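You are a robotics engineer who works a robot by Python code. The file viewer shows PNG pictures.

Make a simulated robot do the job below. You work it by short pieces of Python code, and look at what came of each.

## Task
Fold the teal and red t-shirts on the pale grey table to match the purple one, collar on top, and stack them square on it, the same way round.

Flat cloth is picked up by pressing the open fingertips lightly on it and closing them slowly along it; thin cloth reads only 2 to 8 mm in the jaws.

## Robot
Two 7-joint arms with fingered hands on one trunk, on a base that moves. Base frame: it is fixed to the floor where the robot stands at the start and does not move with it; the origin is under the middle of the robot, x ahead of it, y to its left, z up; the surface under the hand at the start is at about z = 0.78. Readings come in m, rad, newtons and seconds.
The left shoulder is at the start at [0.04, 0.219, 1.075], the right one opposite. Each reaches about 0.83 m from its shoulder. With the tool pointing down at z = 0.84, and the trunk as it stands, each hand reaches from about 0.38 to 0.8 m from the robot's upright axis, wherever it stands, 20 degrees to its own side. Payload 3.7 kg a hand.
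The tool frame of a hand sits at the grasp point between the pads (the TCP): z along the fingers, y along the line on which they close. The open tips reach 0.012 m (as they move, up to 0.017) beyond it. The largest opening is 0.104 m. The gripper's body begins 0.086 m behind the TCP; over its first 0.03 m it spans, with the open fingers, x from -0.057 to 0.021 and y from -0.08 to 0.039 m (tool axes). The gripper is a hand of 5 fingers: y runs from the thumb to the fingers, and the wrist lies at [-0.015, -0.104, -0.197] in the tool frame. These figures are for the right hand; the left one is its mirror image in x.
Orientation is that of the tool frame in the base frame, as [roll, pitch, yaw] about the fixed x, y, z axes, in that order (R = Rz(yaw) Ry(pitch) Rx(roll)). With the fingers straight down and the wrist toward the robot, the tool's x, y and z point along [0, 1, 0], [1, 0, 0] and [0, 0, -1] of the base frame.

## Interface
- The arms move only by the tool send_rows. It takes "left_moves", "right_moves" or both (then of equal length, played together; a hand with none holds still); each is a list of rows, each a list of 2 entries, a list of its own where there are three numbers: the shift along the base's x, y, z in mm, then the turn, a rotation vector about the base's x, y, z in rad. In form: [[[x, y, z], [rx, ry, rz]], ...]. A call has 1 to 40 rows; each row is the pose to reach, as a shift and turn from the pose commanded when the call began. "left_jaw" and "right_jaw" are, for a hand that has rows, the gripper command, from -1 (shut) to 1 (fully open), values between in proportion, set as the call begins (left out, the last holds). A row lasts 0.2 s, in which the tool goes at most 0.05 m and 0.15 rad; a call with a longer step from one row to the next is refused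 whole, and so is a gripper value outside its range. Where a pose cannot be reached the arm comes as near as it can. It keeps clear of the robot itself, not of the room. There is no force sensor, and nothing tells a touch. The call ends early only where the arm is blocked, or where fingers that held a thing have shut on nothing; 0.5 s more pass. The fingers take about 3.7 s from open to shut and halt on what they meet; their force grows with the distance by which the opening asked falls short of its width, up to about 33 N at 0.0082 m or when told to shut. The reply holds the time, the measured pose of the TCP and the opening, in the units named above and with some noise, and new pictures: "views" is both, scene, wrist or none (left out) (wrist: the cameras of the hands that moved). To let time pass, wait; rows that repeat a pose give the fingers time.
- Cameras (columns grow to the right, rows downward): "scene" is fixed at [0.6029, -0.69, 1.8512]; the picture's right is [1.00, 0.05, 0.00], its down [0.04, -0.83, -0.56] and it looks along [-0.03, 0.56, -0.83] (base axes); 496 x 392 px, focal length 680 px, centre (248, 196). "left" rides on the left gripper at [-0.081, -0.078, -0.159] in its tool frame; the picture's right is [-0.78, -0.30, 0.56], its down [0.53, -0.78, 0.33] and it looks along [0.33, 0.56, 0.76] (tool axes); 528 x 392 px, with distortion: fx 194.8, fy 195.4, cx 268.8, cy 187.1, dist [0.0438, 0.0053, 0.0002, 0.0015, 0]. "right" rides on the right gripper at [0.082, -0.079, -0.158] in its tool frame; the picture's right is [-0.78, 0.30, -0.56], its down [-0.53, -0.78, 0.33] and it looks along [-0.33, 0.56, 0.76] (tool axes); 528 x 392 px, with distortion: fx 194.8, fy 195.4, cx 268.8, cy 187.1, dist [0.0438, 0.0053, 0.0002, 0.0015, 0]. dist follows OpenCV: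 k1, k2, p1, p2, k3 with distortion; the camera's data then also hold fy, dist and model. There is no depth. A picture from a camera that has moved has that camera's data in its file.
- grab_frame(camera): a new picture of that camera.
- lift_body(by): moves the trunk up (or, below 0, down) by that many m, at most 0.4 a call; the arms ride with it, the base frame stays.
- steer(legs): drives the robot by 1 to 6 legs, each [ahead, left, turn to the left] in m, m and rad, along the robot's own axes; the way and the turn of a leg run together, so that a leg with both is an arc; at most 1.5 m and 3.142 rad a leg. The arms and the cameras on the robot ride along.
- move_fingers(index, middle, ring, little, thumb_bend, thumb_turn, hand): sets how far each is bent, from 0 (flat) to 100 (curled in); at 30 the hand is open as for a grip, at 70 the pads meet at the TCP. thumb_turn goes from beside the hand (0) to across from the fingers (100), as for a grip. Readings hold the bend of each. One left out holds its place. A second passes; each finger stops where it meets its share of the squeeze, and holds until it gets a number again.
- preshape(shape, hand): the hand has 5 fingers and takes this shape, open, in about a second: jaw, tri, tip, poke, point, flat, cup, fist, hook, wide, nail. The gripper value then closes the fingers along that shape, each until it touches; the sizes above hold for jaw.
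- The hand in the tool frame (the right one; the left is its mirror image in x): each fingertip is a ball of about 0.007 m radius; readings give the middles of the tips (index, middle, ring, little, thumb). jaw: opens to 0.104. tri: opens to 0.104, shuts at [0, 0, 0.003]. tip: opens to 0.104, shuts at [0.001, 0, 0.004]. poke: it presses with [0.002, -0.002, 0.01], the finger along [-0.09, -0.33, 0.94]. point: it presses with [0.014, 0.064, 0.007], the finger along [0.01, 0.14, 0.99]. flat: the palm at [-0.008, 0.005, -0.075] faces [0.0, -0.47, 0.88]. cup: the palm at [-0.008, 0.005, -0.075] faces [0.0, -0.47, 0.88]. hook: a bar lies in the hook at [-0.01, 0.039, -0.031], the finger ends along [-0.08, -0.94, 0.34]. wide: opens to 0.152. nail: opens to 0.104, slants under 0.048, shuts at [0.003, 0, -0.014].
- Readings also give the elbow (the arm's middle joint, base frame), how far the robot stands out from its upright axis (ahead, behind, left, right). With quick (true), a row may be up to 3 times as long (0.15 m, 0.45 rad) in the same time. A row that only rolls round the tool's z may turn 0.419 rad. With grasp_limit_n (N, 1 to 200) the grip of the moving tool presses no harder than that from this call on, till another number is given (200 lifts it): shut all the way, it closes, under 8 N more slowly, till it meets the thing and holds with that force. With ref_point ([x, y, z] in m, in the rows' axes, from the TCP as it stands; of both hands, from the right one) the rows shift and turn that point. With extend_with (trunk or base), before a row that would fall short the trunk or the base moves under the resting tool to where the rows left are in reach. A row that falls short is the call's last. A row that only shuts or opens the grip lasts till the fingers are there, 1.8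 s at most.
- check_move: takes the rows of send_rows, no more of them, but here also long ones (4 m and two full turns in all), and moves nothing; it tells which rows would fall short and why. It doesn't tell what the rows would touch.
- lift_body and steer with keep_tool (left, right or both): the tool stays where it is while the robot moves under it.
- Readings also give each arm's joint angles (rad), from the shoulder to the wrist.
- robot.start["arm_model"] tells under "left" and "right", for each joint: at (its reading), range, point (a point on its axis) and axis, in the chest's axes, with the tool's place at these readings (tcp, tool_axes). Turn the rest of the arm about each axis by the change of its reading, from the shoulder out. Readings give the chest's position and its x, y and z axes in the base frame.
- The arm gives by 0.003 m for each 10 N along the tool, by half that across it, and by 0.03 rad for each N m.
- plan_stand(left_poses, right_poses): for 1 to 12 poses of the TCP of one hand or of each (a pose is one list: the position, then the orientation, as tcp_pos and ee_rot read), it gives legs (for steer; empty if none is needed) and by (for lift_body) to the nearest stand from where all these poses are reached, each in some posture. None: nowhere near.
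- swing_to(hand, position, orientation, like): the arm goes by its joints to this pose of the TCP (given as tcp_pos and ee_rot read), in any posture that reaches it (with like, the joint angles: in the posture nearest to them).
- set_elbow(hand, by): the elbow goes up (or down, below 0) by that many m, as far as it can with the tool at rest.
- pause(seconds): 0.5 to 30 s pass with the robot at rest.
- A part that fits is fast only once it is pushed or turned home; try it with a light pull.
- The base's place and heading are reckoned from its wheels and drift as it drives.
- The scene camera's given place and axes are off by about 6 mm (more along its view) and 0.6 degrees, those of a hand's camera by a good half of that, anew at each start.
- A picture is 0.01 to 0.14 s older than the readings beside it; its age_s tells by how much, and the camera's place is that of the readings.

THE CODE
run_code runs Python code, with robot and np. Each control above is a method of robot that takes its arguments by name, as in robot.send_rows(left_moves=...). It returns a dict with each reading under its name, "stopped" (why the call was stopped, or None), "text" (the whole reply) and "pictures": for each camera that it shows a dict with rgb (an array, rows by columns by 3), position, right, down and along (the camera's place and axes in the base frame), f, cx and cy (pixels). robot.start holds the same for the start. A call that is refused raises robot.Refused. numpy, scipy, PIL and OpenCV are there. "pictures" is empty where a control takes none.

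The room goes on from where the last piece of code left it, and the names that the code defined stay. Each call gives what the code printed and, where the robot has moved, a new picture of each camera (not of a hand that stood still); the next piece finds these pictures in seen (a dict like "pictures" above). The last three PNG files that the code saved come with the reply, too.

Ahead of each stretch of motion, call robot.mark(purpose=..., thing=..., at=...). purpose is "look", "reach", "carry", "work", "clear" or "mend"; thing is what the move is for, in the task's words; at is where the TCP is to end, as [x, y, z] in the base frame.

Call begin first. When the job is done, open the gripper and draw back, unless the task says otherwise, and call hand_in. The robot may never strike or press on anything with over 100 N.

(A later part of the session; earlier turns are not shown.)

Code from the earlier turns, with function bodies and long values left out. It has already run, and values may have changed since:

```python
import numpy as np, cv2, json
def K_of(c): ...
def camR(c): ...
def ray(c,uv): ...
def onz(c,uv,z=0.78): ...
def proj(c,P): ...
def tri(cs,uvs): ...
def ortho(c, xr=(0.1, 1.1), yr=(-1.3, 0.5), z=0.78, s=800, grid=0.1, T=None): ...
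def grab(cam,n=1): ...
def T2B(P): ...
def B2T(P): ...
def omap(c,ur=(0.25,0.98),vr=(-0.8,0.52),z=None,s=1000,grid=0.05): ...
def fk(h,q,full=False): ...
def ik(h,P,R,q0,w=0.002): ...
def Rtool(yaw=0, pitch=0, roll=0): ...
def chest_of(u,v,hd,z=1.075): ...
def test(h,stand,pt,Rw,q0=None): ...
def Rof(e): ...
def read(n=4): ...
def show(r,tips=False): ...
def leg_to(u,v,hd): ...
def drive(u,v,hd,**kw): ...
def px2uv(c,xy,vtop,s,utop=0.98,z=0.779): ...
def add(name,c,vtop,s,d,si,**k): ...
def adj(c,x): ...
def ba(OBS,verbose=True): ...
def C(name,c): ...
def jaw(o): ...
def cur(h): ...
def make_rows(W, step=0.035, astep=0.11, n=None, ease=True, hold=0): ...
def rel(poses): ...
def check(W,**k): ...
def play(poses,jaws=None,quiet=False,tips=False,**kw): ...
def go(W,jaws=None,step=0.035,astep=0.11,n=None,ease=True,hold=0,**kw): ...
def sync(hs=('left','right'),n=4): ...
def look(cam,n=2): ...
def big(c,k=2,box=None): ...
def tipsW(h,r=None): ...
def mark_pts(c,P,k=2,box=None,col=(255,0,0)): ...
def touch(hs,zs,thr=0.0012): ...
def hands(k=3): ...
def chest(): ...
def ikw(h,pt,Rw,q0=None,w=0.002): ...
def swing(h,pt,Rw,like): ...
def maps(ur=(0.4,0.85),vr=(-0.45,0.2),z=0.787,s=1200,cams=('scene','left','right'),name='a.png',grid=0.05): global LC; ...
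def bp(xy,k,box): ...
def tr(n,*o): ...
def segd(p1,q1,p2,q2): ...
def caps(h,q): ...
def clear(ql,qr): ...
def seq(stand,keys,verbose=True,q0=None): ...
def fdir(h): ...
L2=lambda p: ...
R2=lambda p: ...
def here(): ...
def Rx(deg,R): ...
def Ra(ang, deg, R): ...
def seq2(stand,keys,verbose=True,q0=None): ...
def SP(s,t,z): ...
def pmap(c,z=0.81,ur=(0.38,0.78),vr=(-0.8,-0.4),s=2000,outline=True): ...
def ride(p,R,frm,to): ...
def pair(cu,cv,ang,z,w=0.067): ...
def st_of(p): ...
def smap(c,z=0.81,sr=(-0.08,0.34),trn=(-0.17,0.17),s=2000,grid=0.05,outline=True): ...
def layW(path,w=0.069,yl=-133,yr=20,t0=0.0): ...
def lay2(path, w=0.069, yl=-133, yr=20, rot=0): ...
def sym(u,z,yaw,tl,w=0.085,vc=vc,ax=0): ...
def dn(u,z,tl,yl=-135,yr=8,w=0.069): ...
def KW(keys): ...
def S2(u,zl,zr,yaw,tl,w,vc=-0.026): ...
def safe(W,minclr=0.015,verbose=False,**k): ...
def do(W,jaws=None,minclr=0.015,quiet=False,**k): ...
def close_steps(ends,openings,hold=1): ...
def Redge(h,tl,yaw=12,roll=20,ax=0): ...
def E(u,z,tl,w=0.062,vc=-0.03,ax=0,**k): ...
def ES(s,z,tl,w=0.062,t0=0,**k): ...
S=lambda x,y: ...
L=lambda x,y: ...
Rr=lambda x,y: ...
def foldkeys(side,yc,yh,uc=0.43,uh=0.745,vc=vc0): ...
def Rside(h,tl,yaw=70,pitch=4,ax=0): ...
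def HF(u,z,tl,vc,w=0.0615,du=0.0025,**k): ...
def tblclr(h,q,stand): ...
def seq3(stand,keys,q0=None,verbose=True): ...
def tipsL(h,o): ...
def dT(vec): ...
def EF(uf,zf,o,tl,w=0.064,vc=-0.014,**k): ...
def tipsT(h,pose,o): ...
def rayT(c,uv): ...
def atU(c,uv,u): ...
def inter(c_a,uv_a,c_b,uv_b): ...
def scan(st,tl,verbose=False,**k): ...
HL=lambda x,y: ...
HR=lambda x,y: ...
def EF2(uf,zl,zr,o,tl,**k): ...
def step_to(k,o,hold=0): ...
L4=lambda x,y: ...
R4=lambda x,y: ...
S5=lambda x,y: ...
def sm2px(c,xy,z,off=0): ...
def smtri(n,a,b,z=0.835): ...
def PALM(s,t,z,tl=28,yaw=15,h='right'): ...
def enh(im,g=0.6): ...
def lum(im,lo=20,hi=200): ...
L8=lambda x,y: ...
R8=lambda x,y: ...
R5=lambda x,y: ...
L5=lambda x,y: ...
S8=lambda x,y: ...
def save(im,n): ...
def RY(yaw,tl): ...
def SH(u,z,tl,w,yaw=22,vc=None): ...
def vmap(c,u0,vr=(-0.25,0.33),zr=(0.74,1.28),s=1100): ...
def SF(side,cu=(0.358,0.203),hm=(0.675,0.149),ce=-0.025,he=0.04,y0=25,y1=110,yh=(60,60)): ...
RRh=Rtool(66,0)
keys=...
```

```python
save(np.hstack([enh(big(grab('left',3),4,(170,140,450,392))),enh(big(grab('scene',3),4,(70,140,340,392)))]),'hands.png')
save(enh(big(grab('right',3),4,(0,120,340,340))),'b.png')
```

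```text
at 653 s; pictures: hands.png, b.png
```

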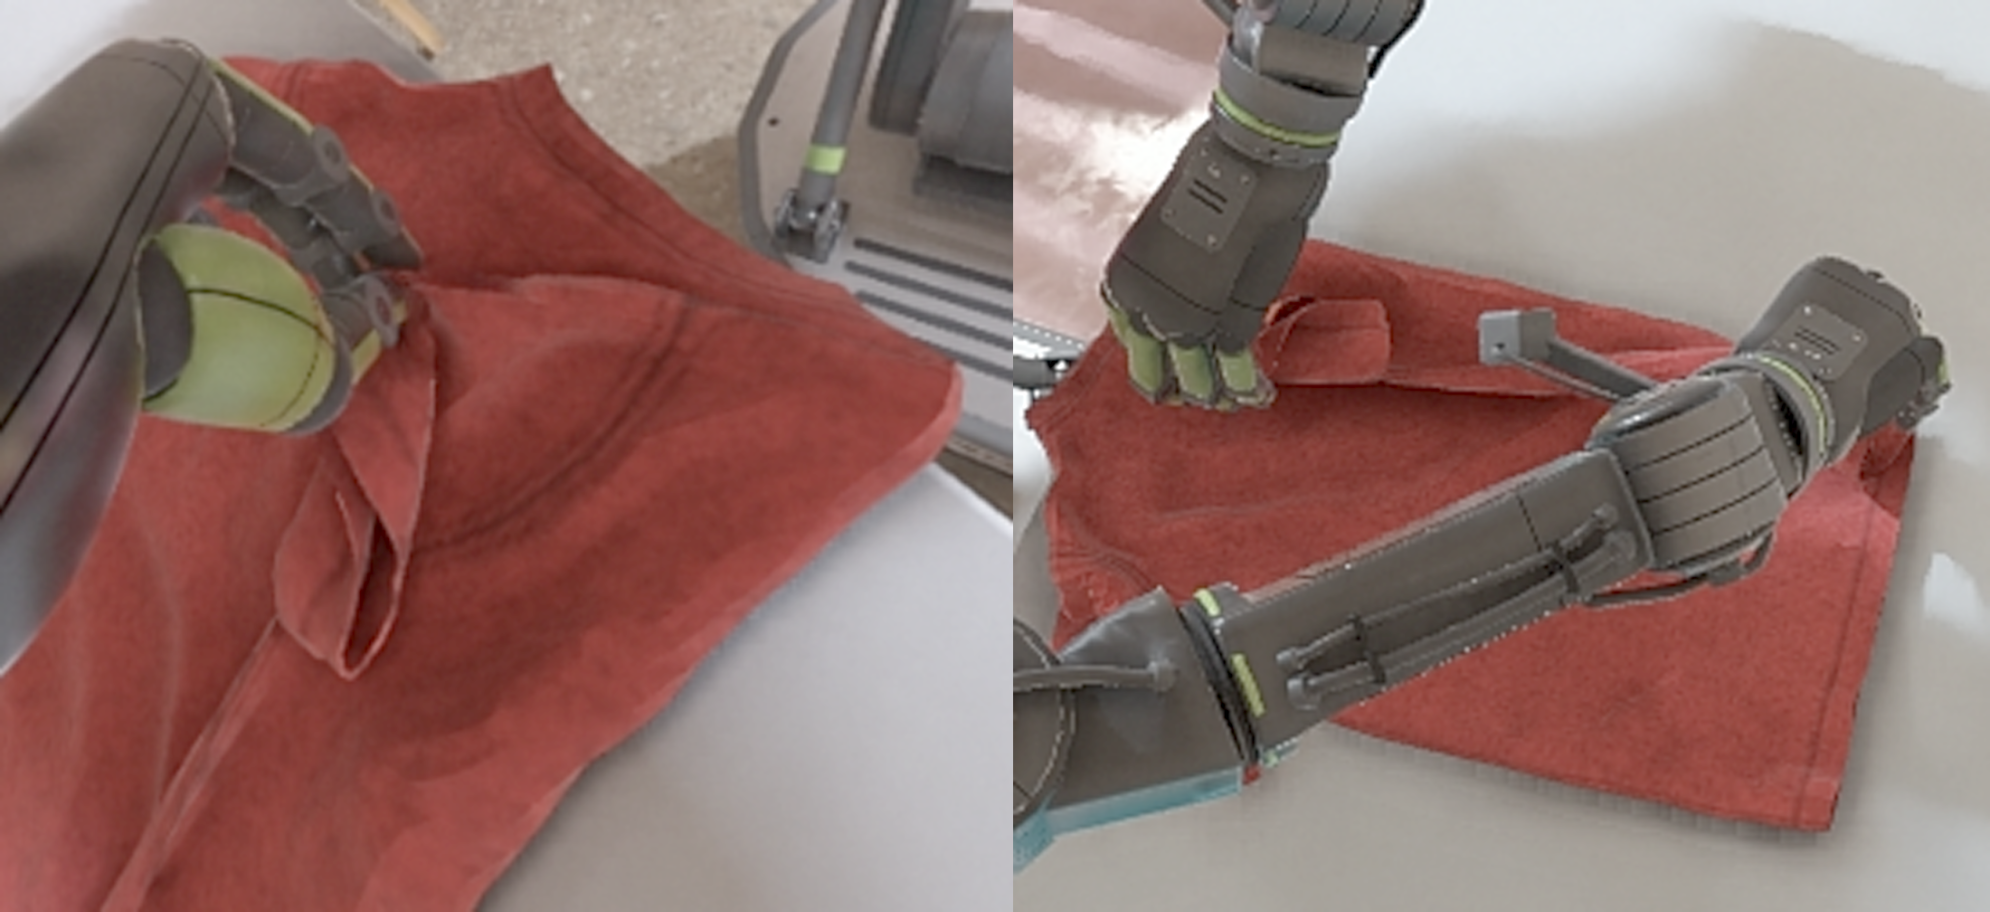

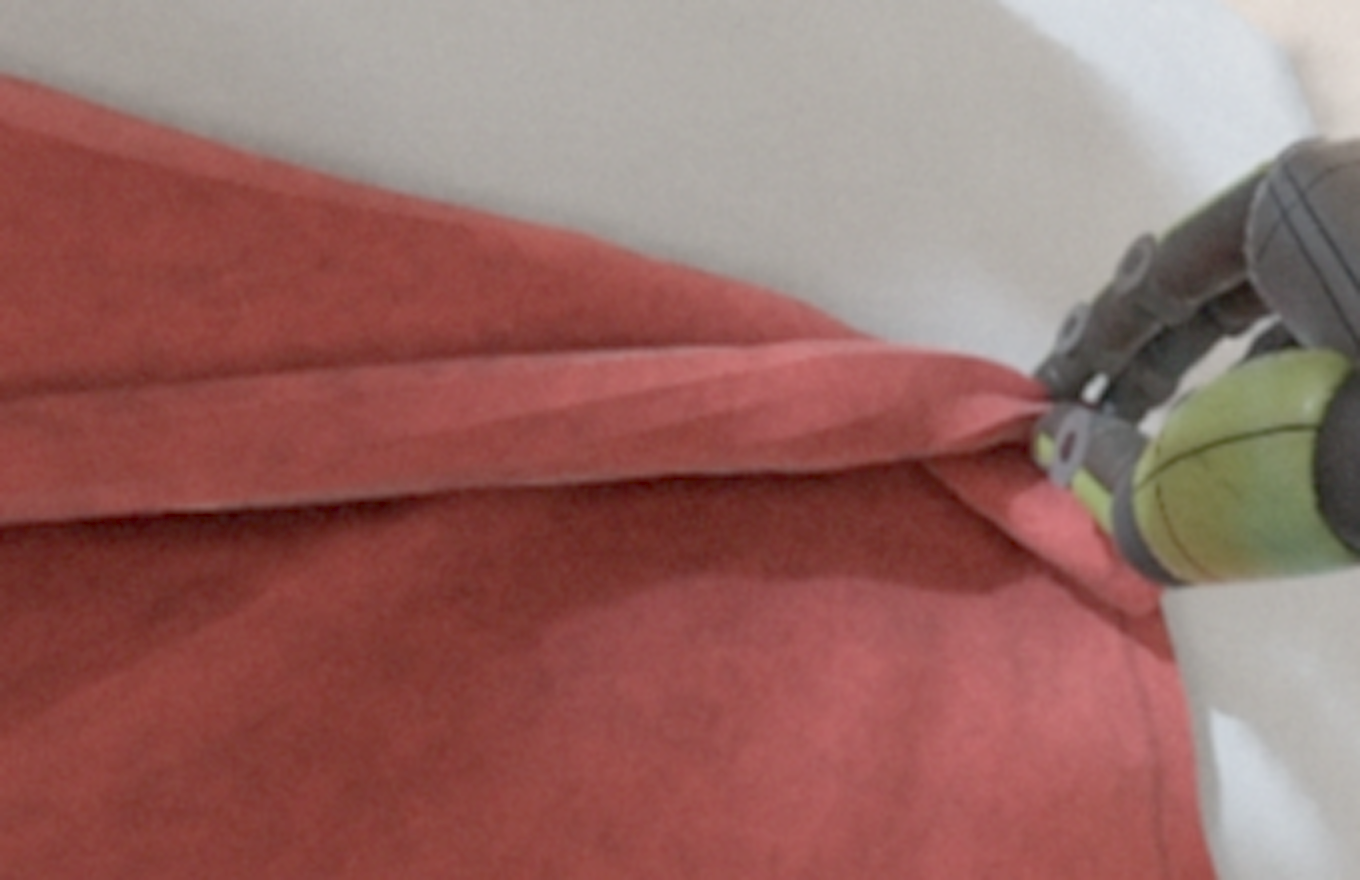

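```python
keys=[[((0.380,-0.008,0.818),Rtool(-122,2)),((0.661,0.080,0.808),Rtool(78,20))],
      [((0.384,-0.016,0.803),Rtool(-132,2)),((0.662,0.076,0.801),Rtool(80,24))]]
print(seq3(here(),keys)[0])
do(KW(keys),step=0.012,astep=0.08)
maps((0.25,0.78),(-0.28,0.30),0.787,1500,cams=('scene','left','right'))
save(np.hstack([enh(big(grab('left',3),4,(170,140,450,392))),enh(big(grab('scene',3),4,(70,140,340,392)))]),'hands.png')
```

```text
[ 0.38  -0.008  0.818] e [0, 0] clr 71 palm-cam tbl (0.068, 'rpalm') ql [ 1.3 -0.1 -1.4  1.3  1.9 -1.4 -1.2] qr [ 1.2  0.7 -1.2  1.1  2.1 -0.8 -1. ]
[ 0.384 -0.016  0.803] e [0, 0] clr 66 palm-cam tbl (0.058, 'rpalm') ql [ 1.3 -0.2 -1.4  1.1  1.9 -1.5 -1.4] qr [ 1.1  0.7 -1.1  1.1  2.1 -0.8 -1.2]
(0, 0.066, 0.058)
7 rows clr 66 palm-cam (now 78) ikerr 0 | every row is in reach 
t 655.3 stopped None
  left T [ 0.3842 -0.0159  0.8032] err mm [0.2 0.1 0.2] rot err [ 0.001 -0.001 -0.002] open 0.0003 q [ 1.32 -0.16 -1.49  1.14  1.96 -1.45 -1.41]
  right T [0.6623 0.0764 0.8016] err mm [0.3 0.4 0.6] rot err [ 0.001 -0.002 -0.   ] open 0.0017 q [ 1.1   0.72 -1.16  1.11  2.14 -0.8  -1.14]
  base T [0.012 0.027] 20.5 chest z 1.076
at 655 s; pictures: scene, right, left, a.png, hands.png
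```

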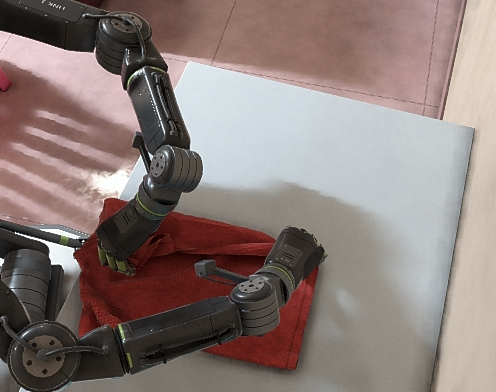

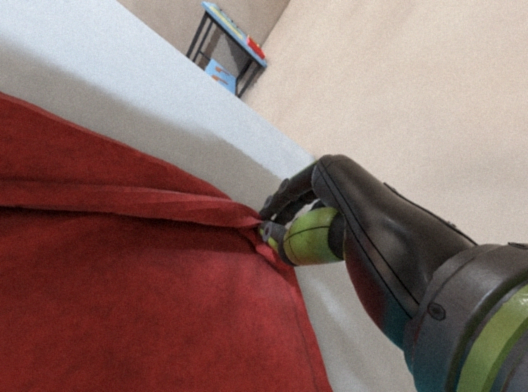

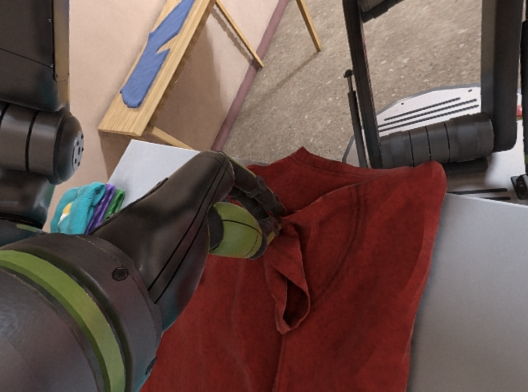

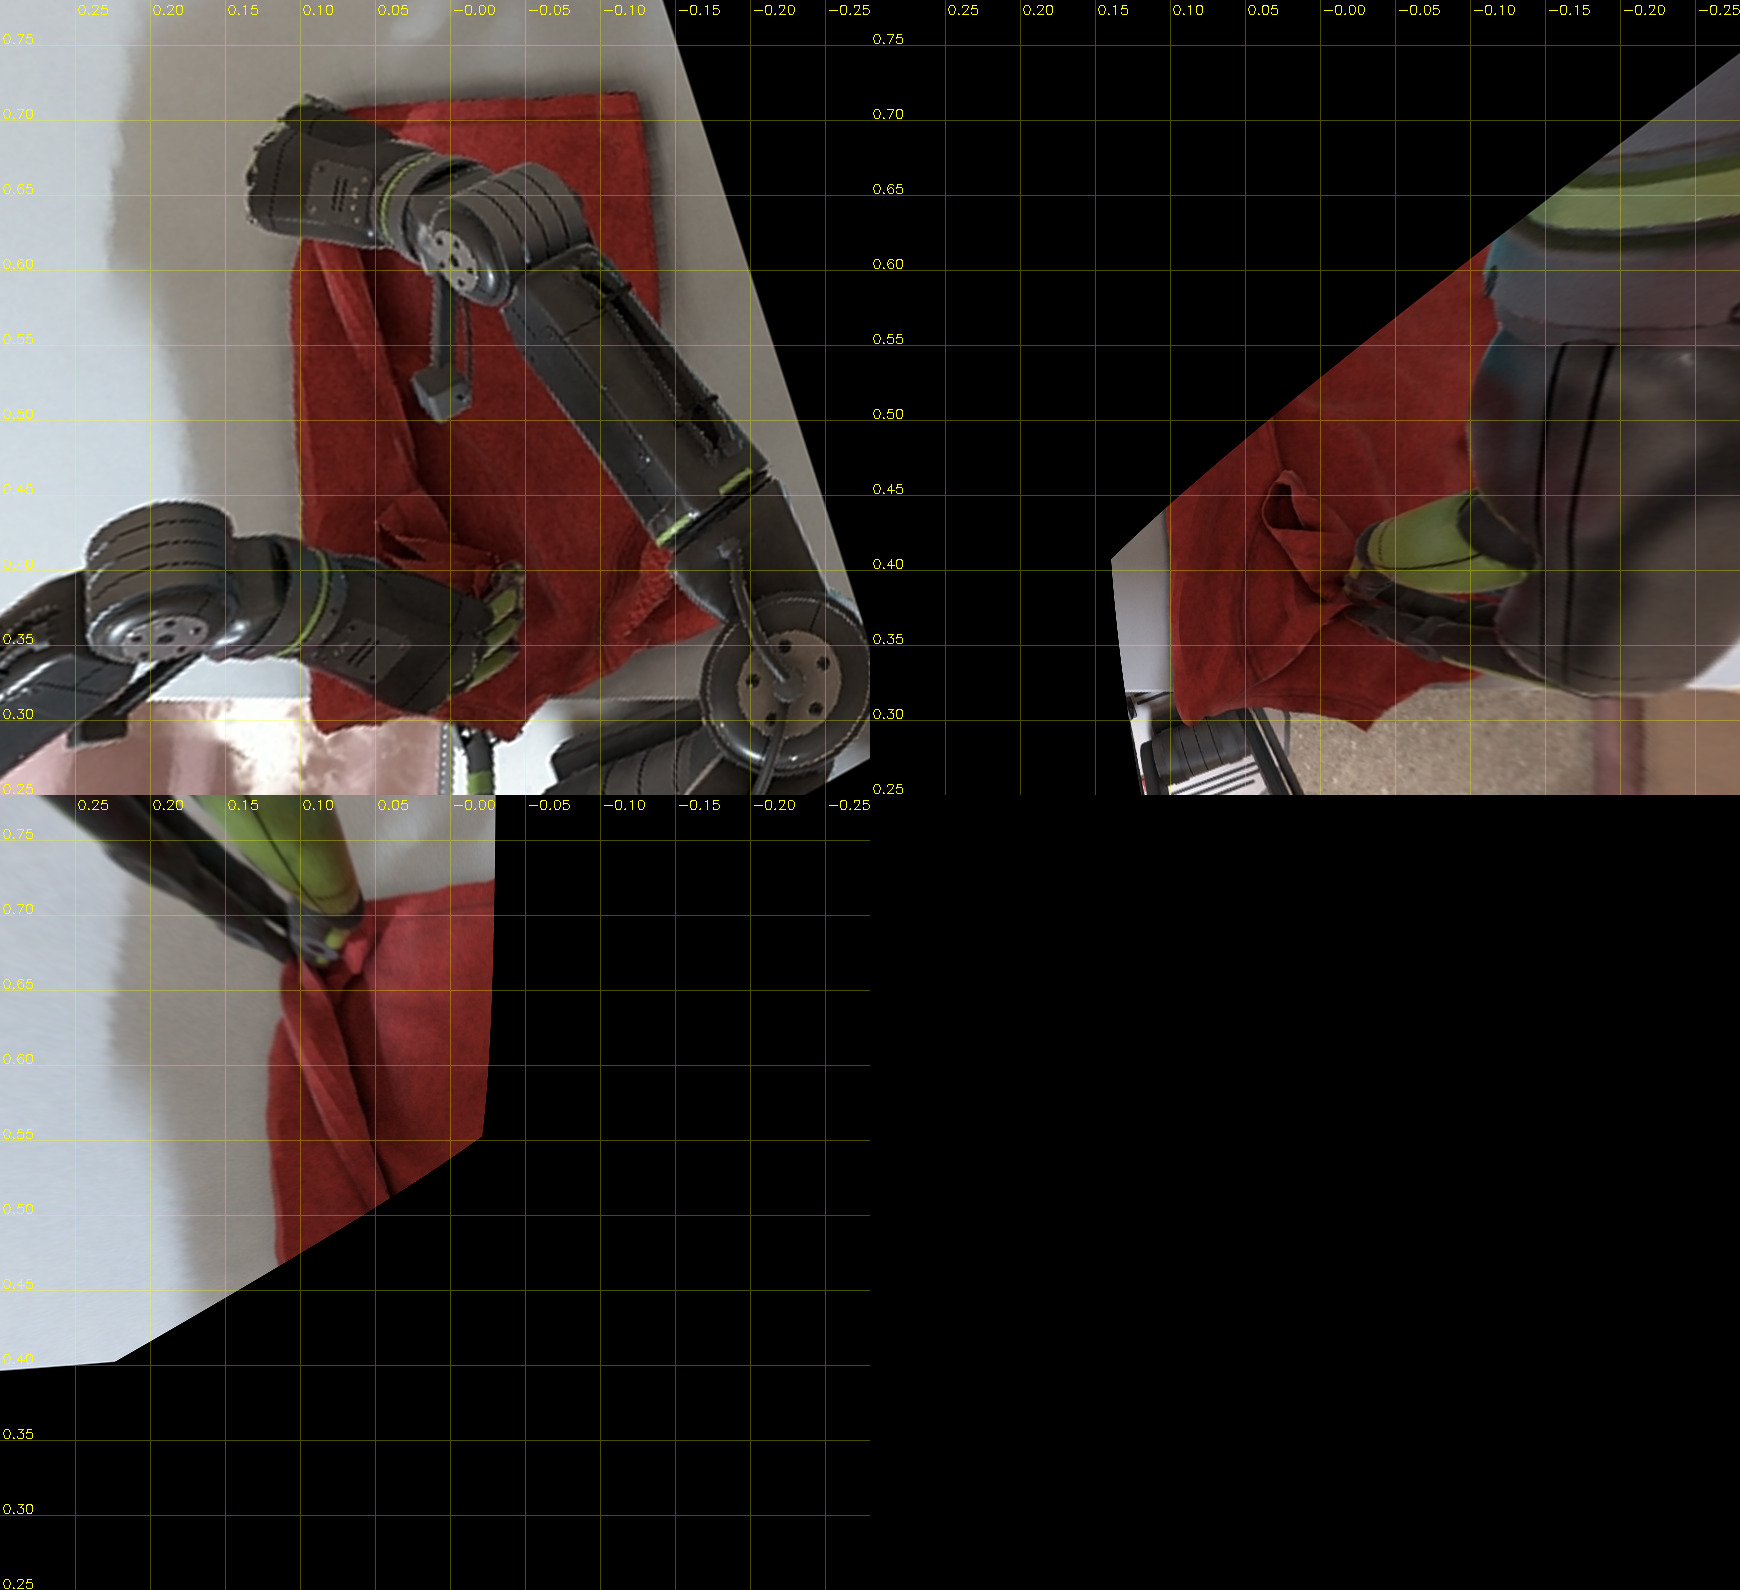

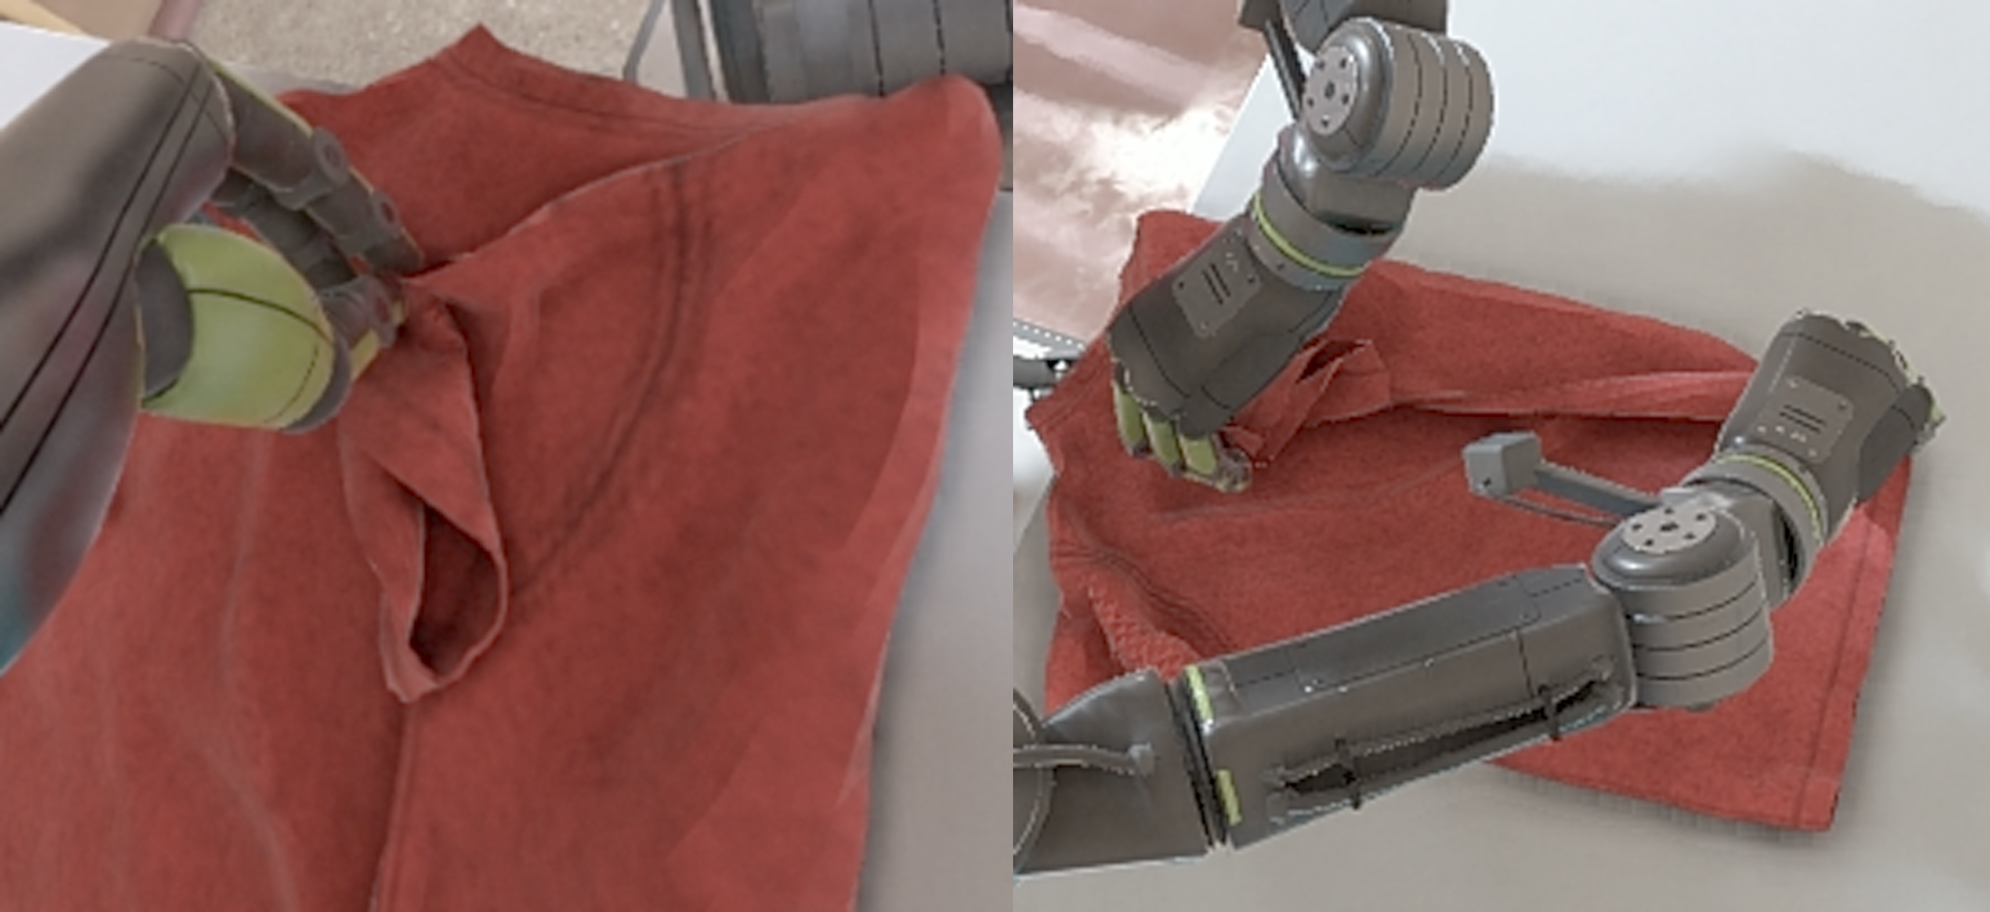

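```python
robot.mark(purpose='clear',thing='red t-shirt',at=T2B((0.64,0.0,0.86)).tolist())
go({'right':[((0.662,0.070,0.805),Rtool(80,17))]},jaws={'right':0.014},n=1,quiet=True)
go({'right':[((0.662,0.061,0.808),Rtool(79,10))]},jaws={'right':0.028},n=1,quiet=True)
do({'right':[((0.662,0.035,0.812),Rtool(77,5)),((0.660,0.015,0.85),Rtool(70,3))]},step=0.015,astep=0.08)
maps((0.25,0.78),(-0.28,0.30),0.787,1500,cams=('scene','left','right'))
save(enh(big(grab('right',3),4,(0,60,360,340))),'b.png')
```

```text
6 rows clr 51 fore-cam (now 54) ikerr 0 | every row is in reach 
t 658.3 stopped None
  left T [ 0.3845 -0.016   0.803 ] err mm [ 0.5 -0.  -0. ] rot err [ 0.001 -0.001 -0.002] open 0.0003 q [ 1.32 -0.16 -1.49  1.14  1.96 -1.45 -1.41]
  right T [0.6597 0.0145 0.85  ] err mm [-0.3 -0.5  0. ] rot err [ 0.002 -0.005 -0.001] open 0.0274 q [ 1.43  0.83 -1.44  1.29  1.79 -0.94 -0.52]
  base T [0.012 0.027] 20.5 chest z 1.0754
at 658 s; pictures: scene, right, a.png, b.png
```

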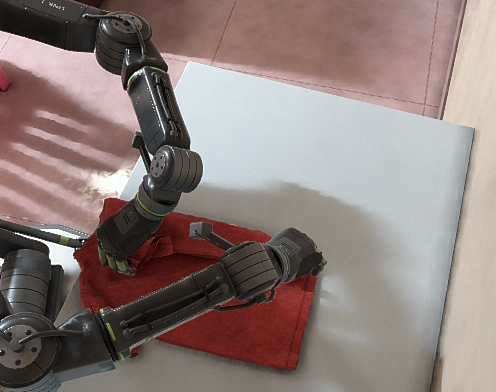

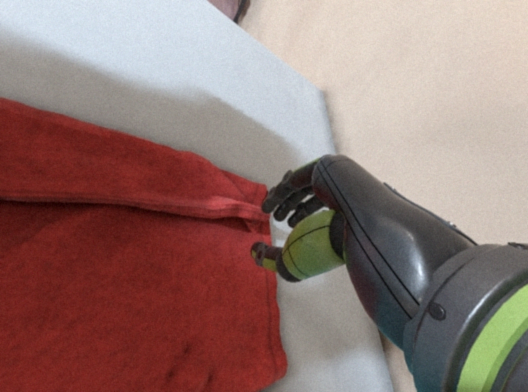

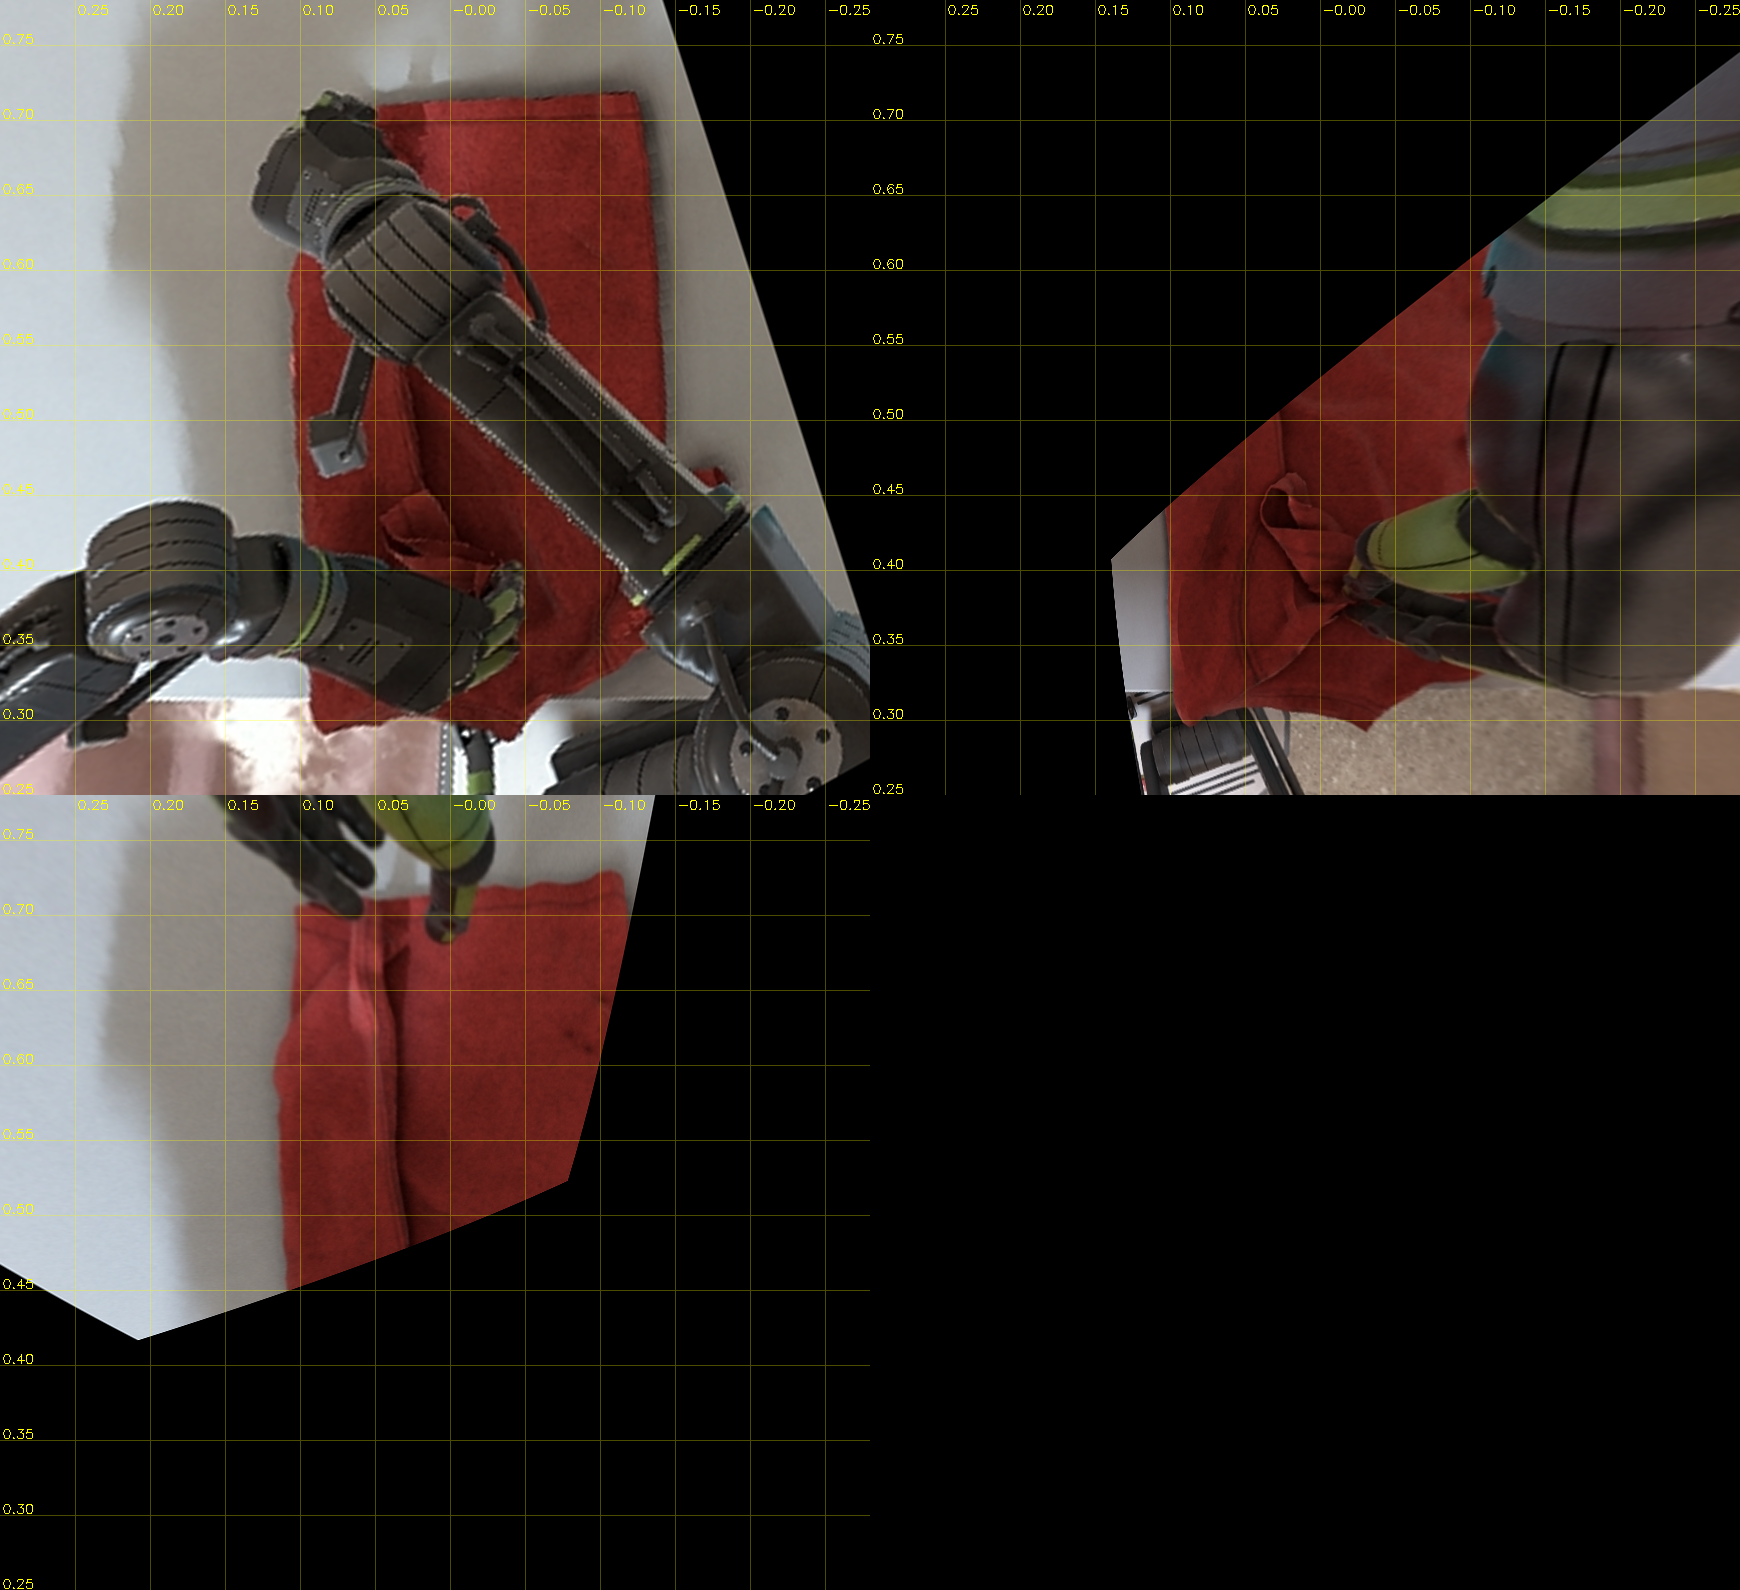

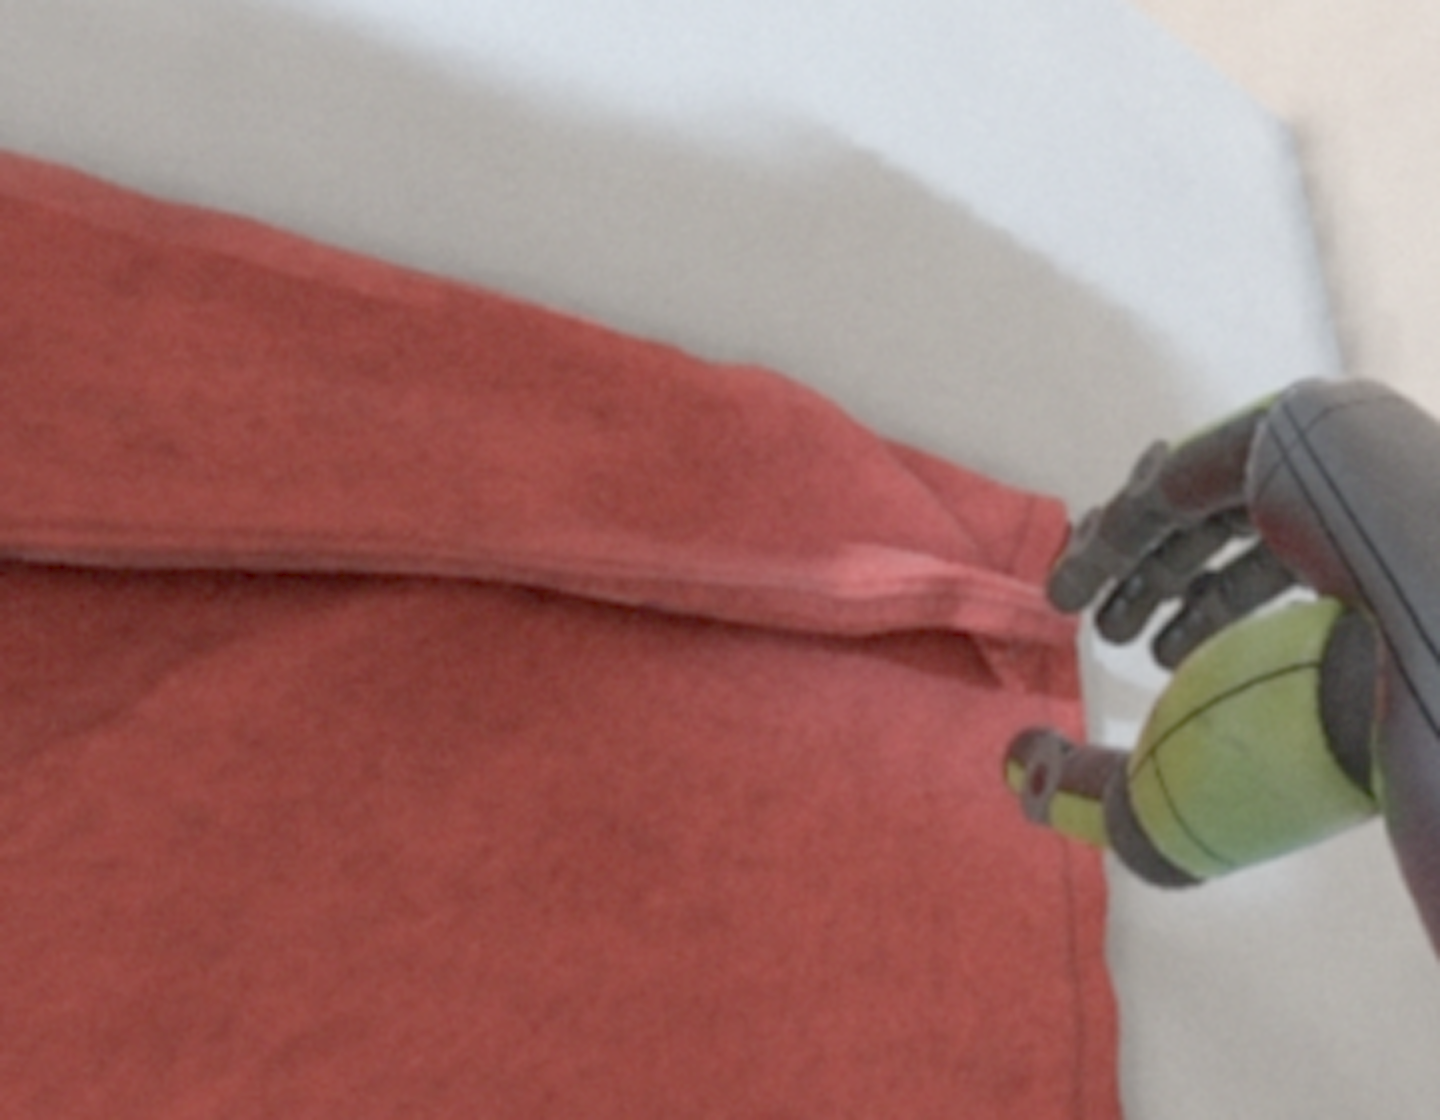

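```python
go({'left':[((0.379,-0.021,0.804),Rtool(-132,2))]},jaws={'left':0.014},n=1,quiet=True)
go({'left':[((0.375,-0.026,0.808),Rtool(-132,2))]},jaws={'left':0.026},n=1,quiet=True)
keys=[[((0.374,-0.026,0.84),Rtool(-126,2)),((0.63,-0.05,0.87),Rtool(60,3))],
      [((0.40,0.03,0.872),Rtool(-105,2)),((0.54,-0.15,0.885),Rtool(45,3))],
      [((0.425,0.082,0.855),Rtool(-88,0)),((0.46,-0.22,0.885),Rtool(35,3))]]
print(seq3(here(),keys)[0])
do(KW(keys),step=0.03)
maps((0.25,0.78),(-0.28,0.30),0.787,1500,cams=('scene','left','right'))
save(np.hstack([enh(big(grab('left',3),4,(170,140,450,392))),enh(big(grab('right',3),4,(80,0,350,252)))]),'hands.png')
```

```text
[ 0.374 -0.026  0.84 ] e [0, 0] clr 72 palm-cam tbl (0.107, 'lpalm') ql [ 1.4 -0.1 -1.5  1.2  2.  -1.4 -1.2] qr [ 1.4  1.1 -1.5  1.6  1.7 -0.9 -0.3]
[0.4   0.03  0.872] e [0, 0] clr 135 fing-cam tbl (0.139, 'lpalm') ql [ 1.4  0.1 -1.4  1.4  1.9 -1.3 -0.9] qr [ 1.5  1.5 -1.4  2.   1.5 -0.9  0.1]
[0.425 0.082 0.855] e [0, 0] clr 221 fing-fing tbl (0.122, 'lpalm') ql [ 1.4  0.2 -1.4  1.5  1.8 -1.1 -0.7] qr [ 1.5  1.9 -1.5  2.3  1.5 -0.8  0.2]
(0, 0.072, 0.107)
14 rows clr 52 fore-cam (now 48) ikerr 0 | every row is in reach 
t 663.5 stopped None
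  left T [0.4251 0.0824 0.8546] err mm [ 0.1  0.4 -0.4] rot err [-0.    -0.004  0.004] open 0.0257 q [ 1.45  0.26 -1.49  1.54  1.85 -1.1  -0.7 ]
  right T [ 0.4596 -0.2199  0.8854] err mm [-0.4  0.1  0.4] rot err [0.002 0.001 0.002] open 0.0274 q [ 1.5   1.92 -1.51  2.32  1.46 -0.86  0.19]
  base T [0.012 0.027] 20.5 chest z 1.0758
at 663 s; pictures: scene, right, left, a.png, hands.png
```

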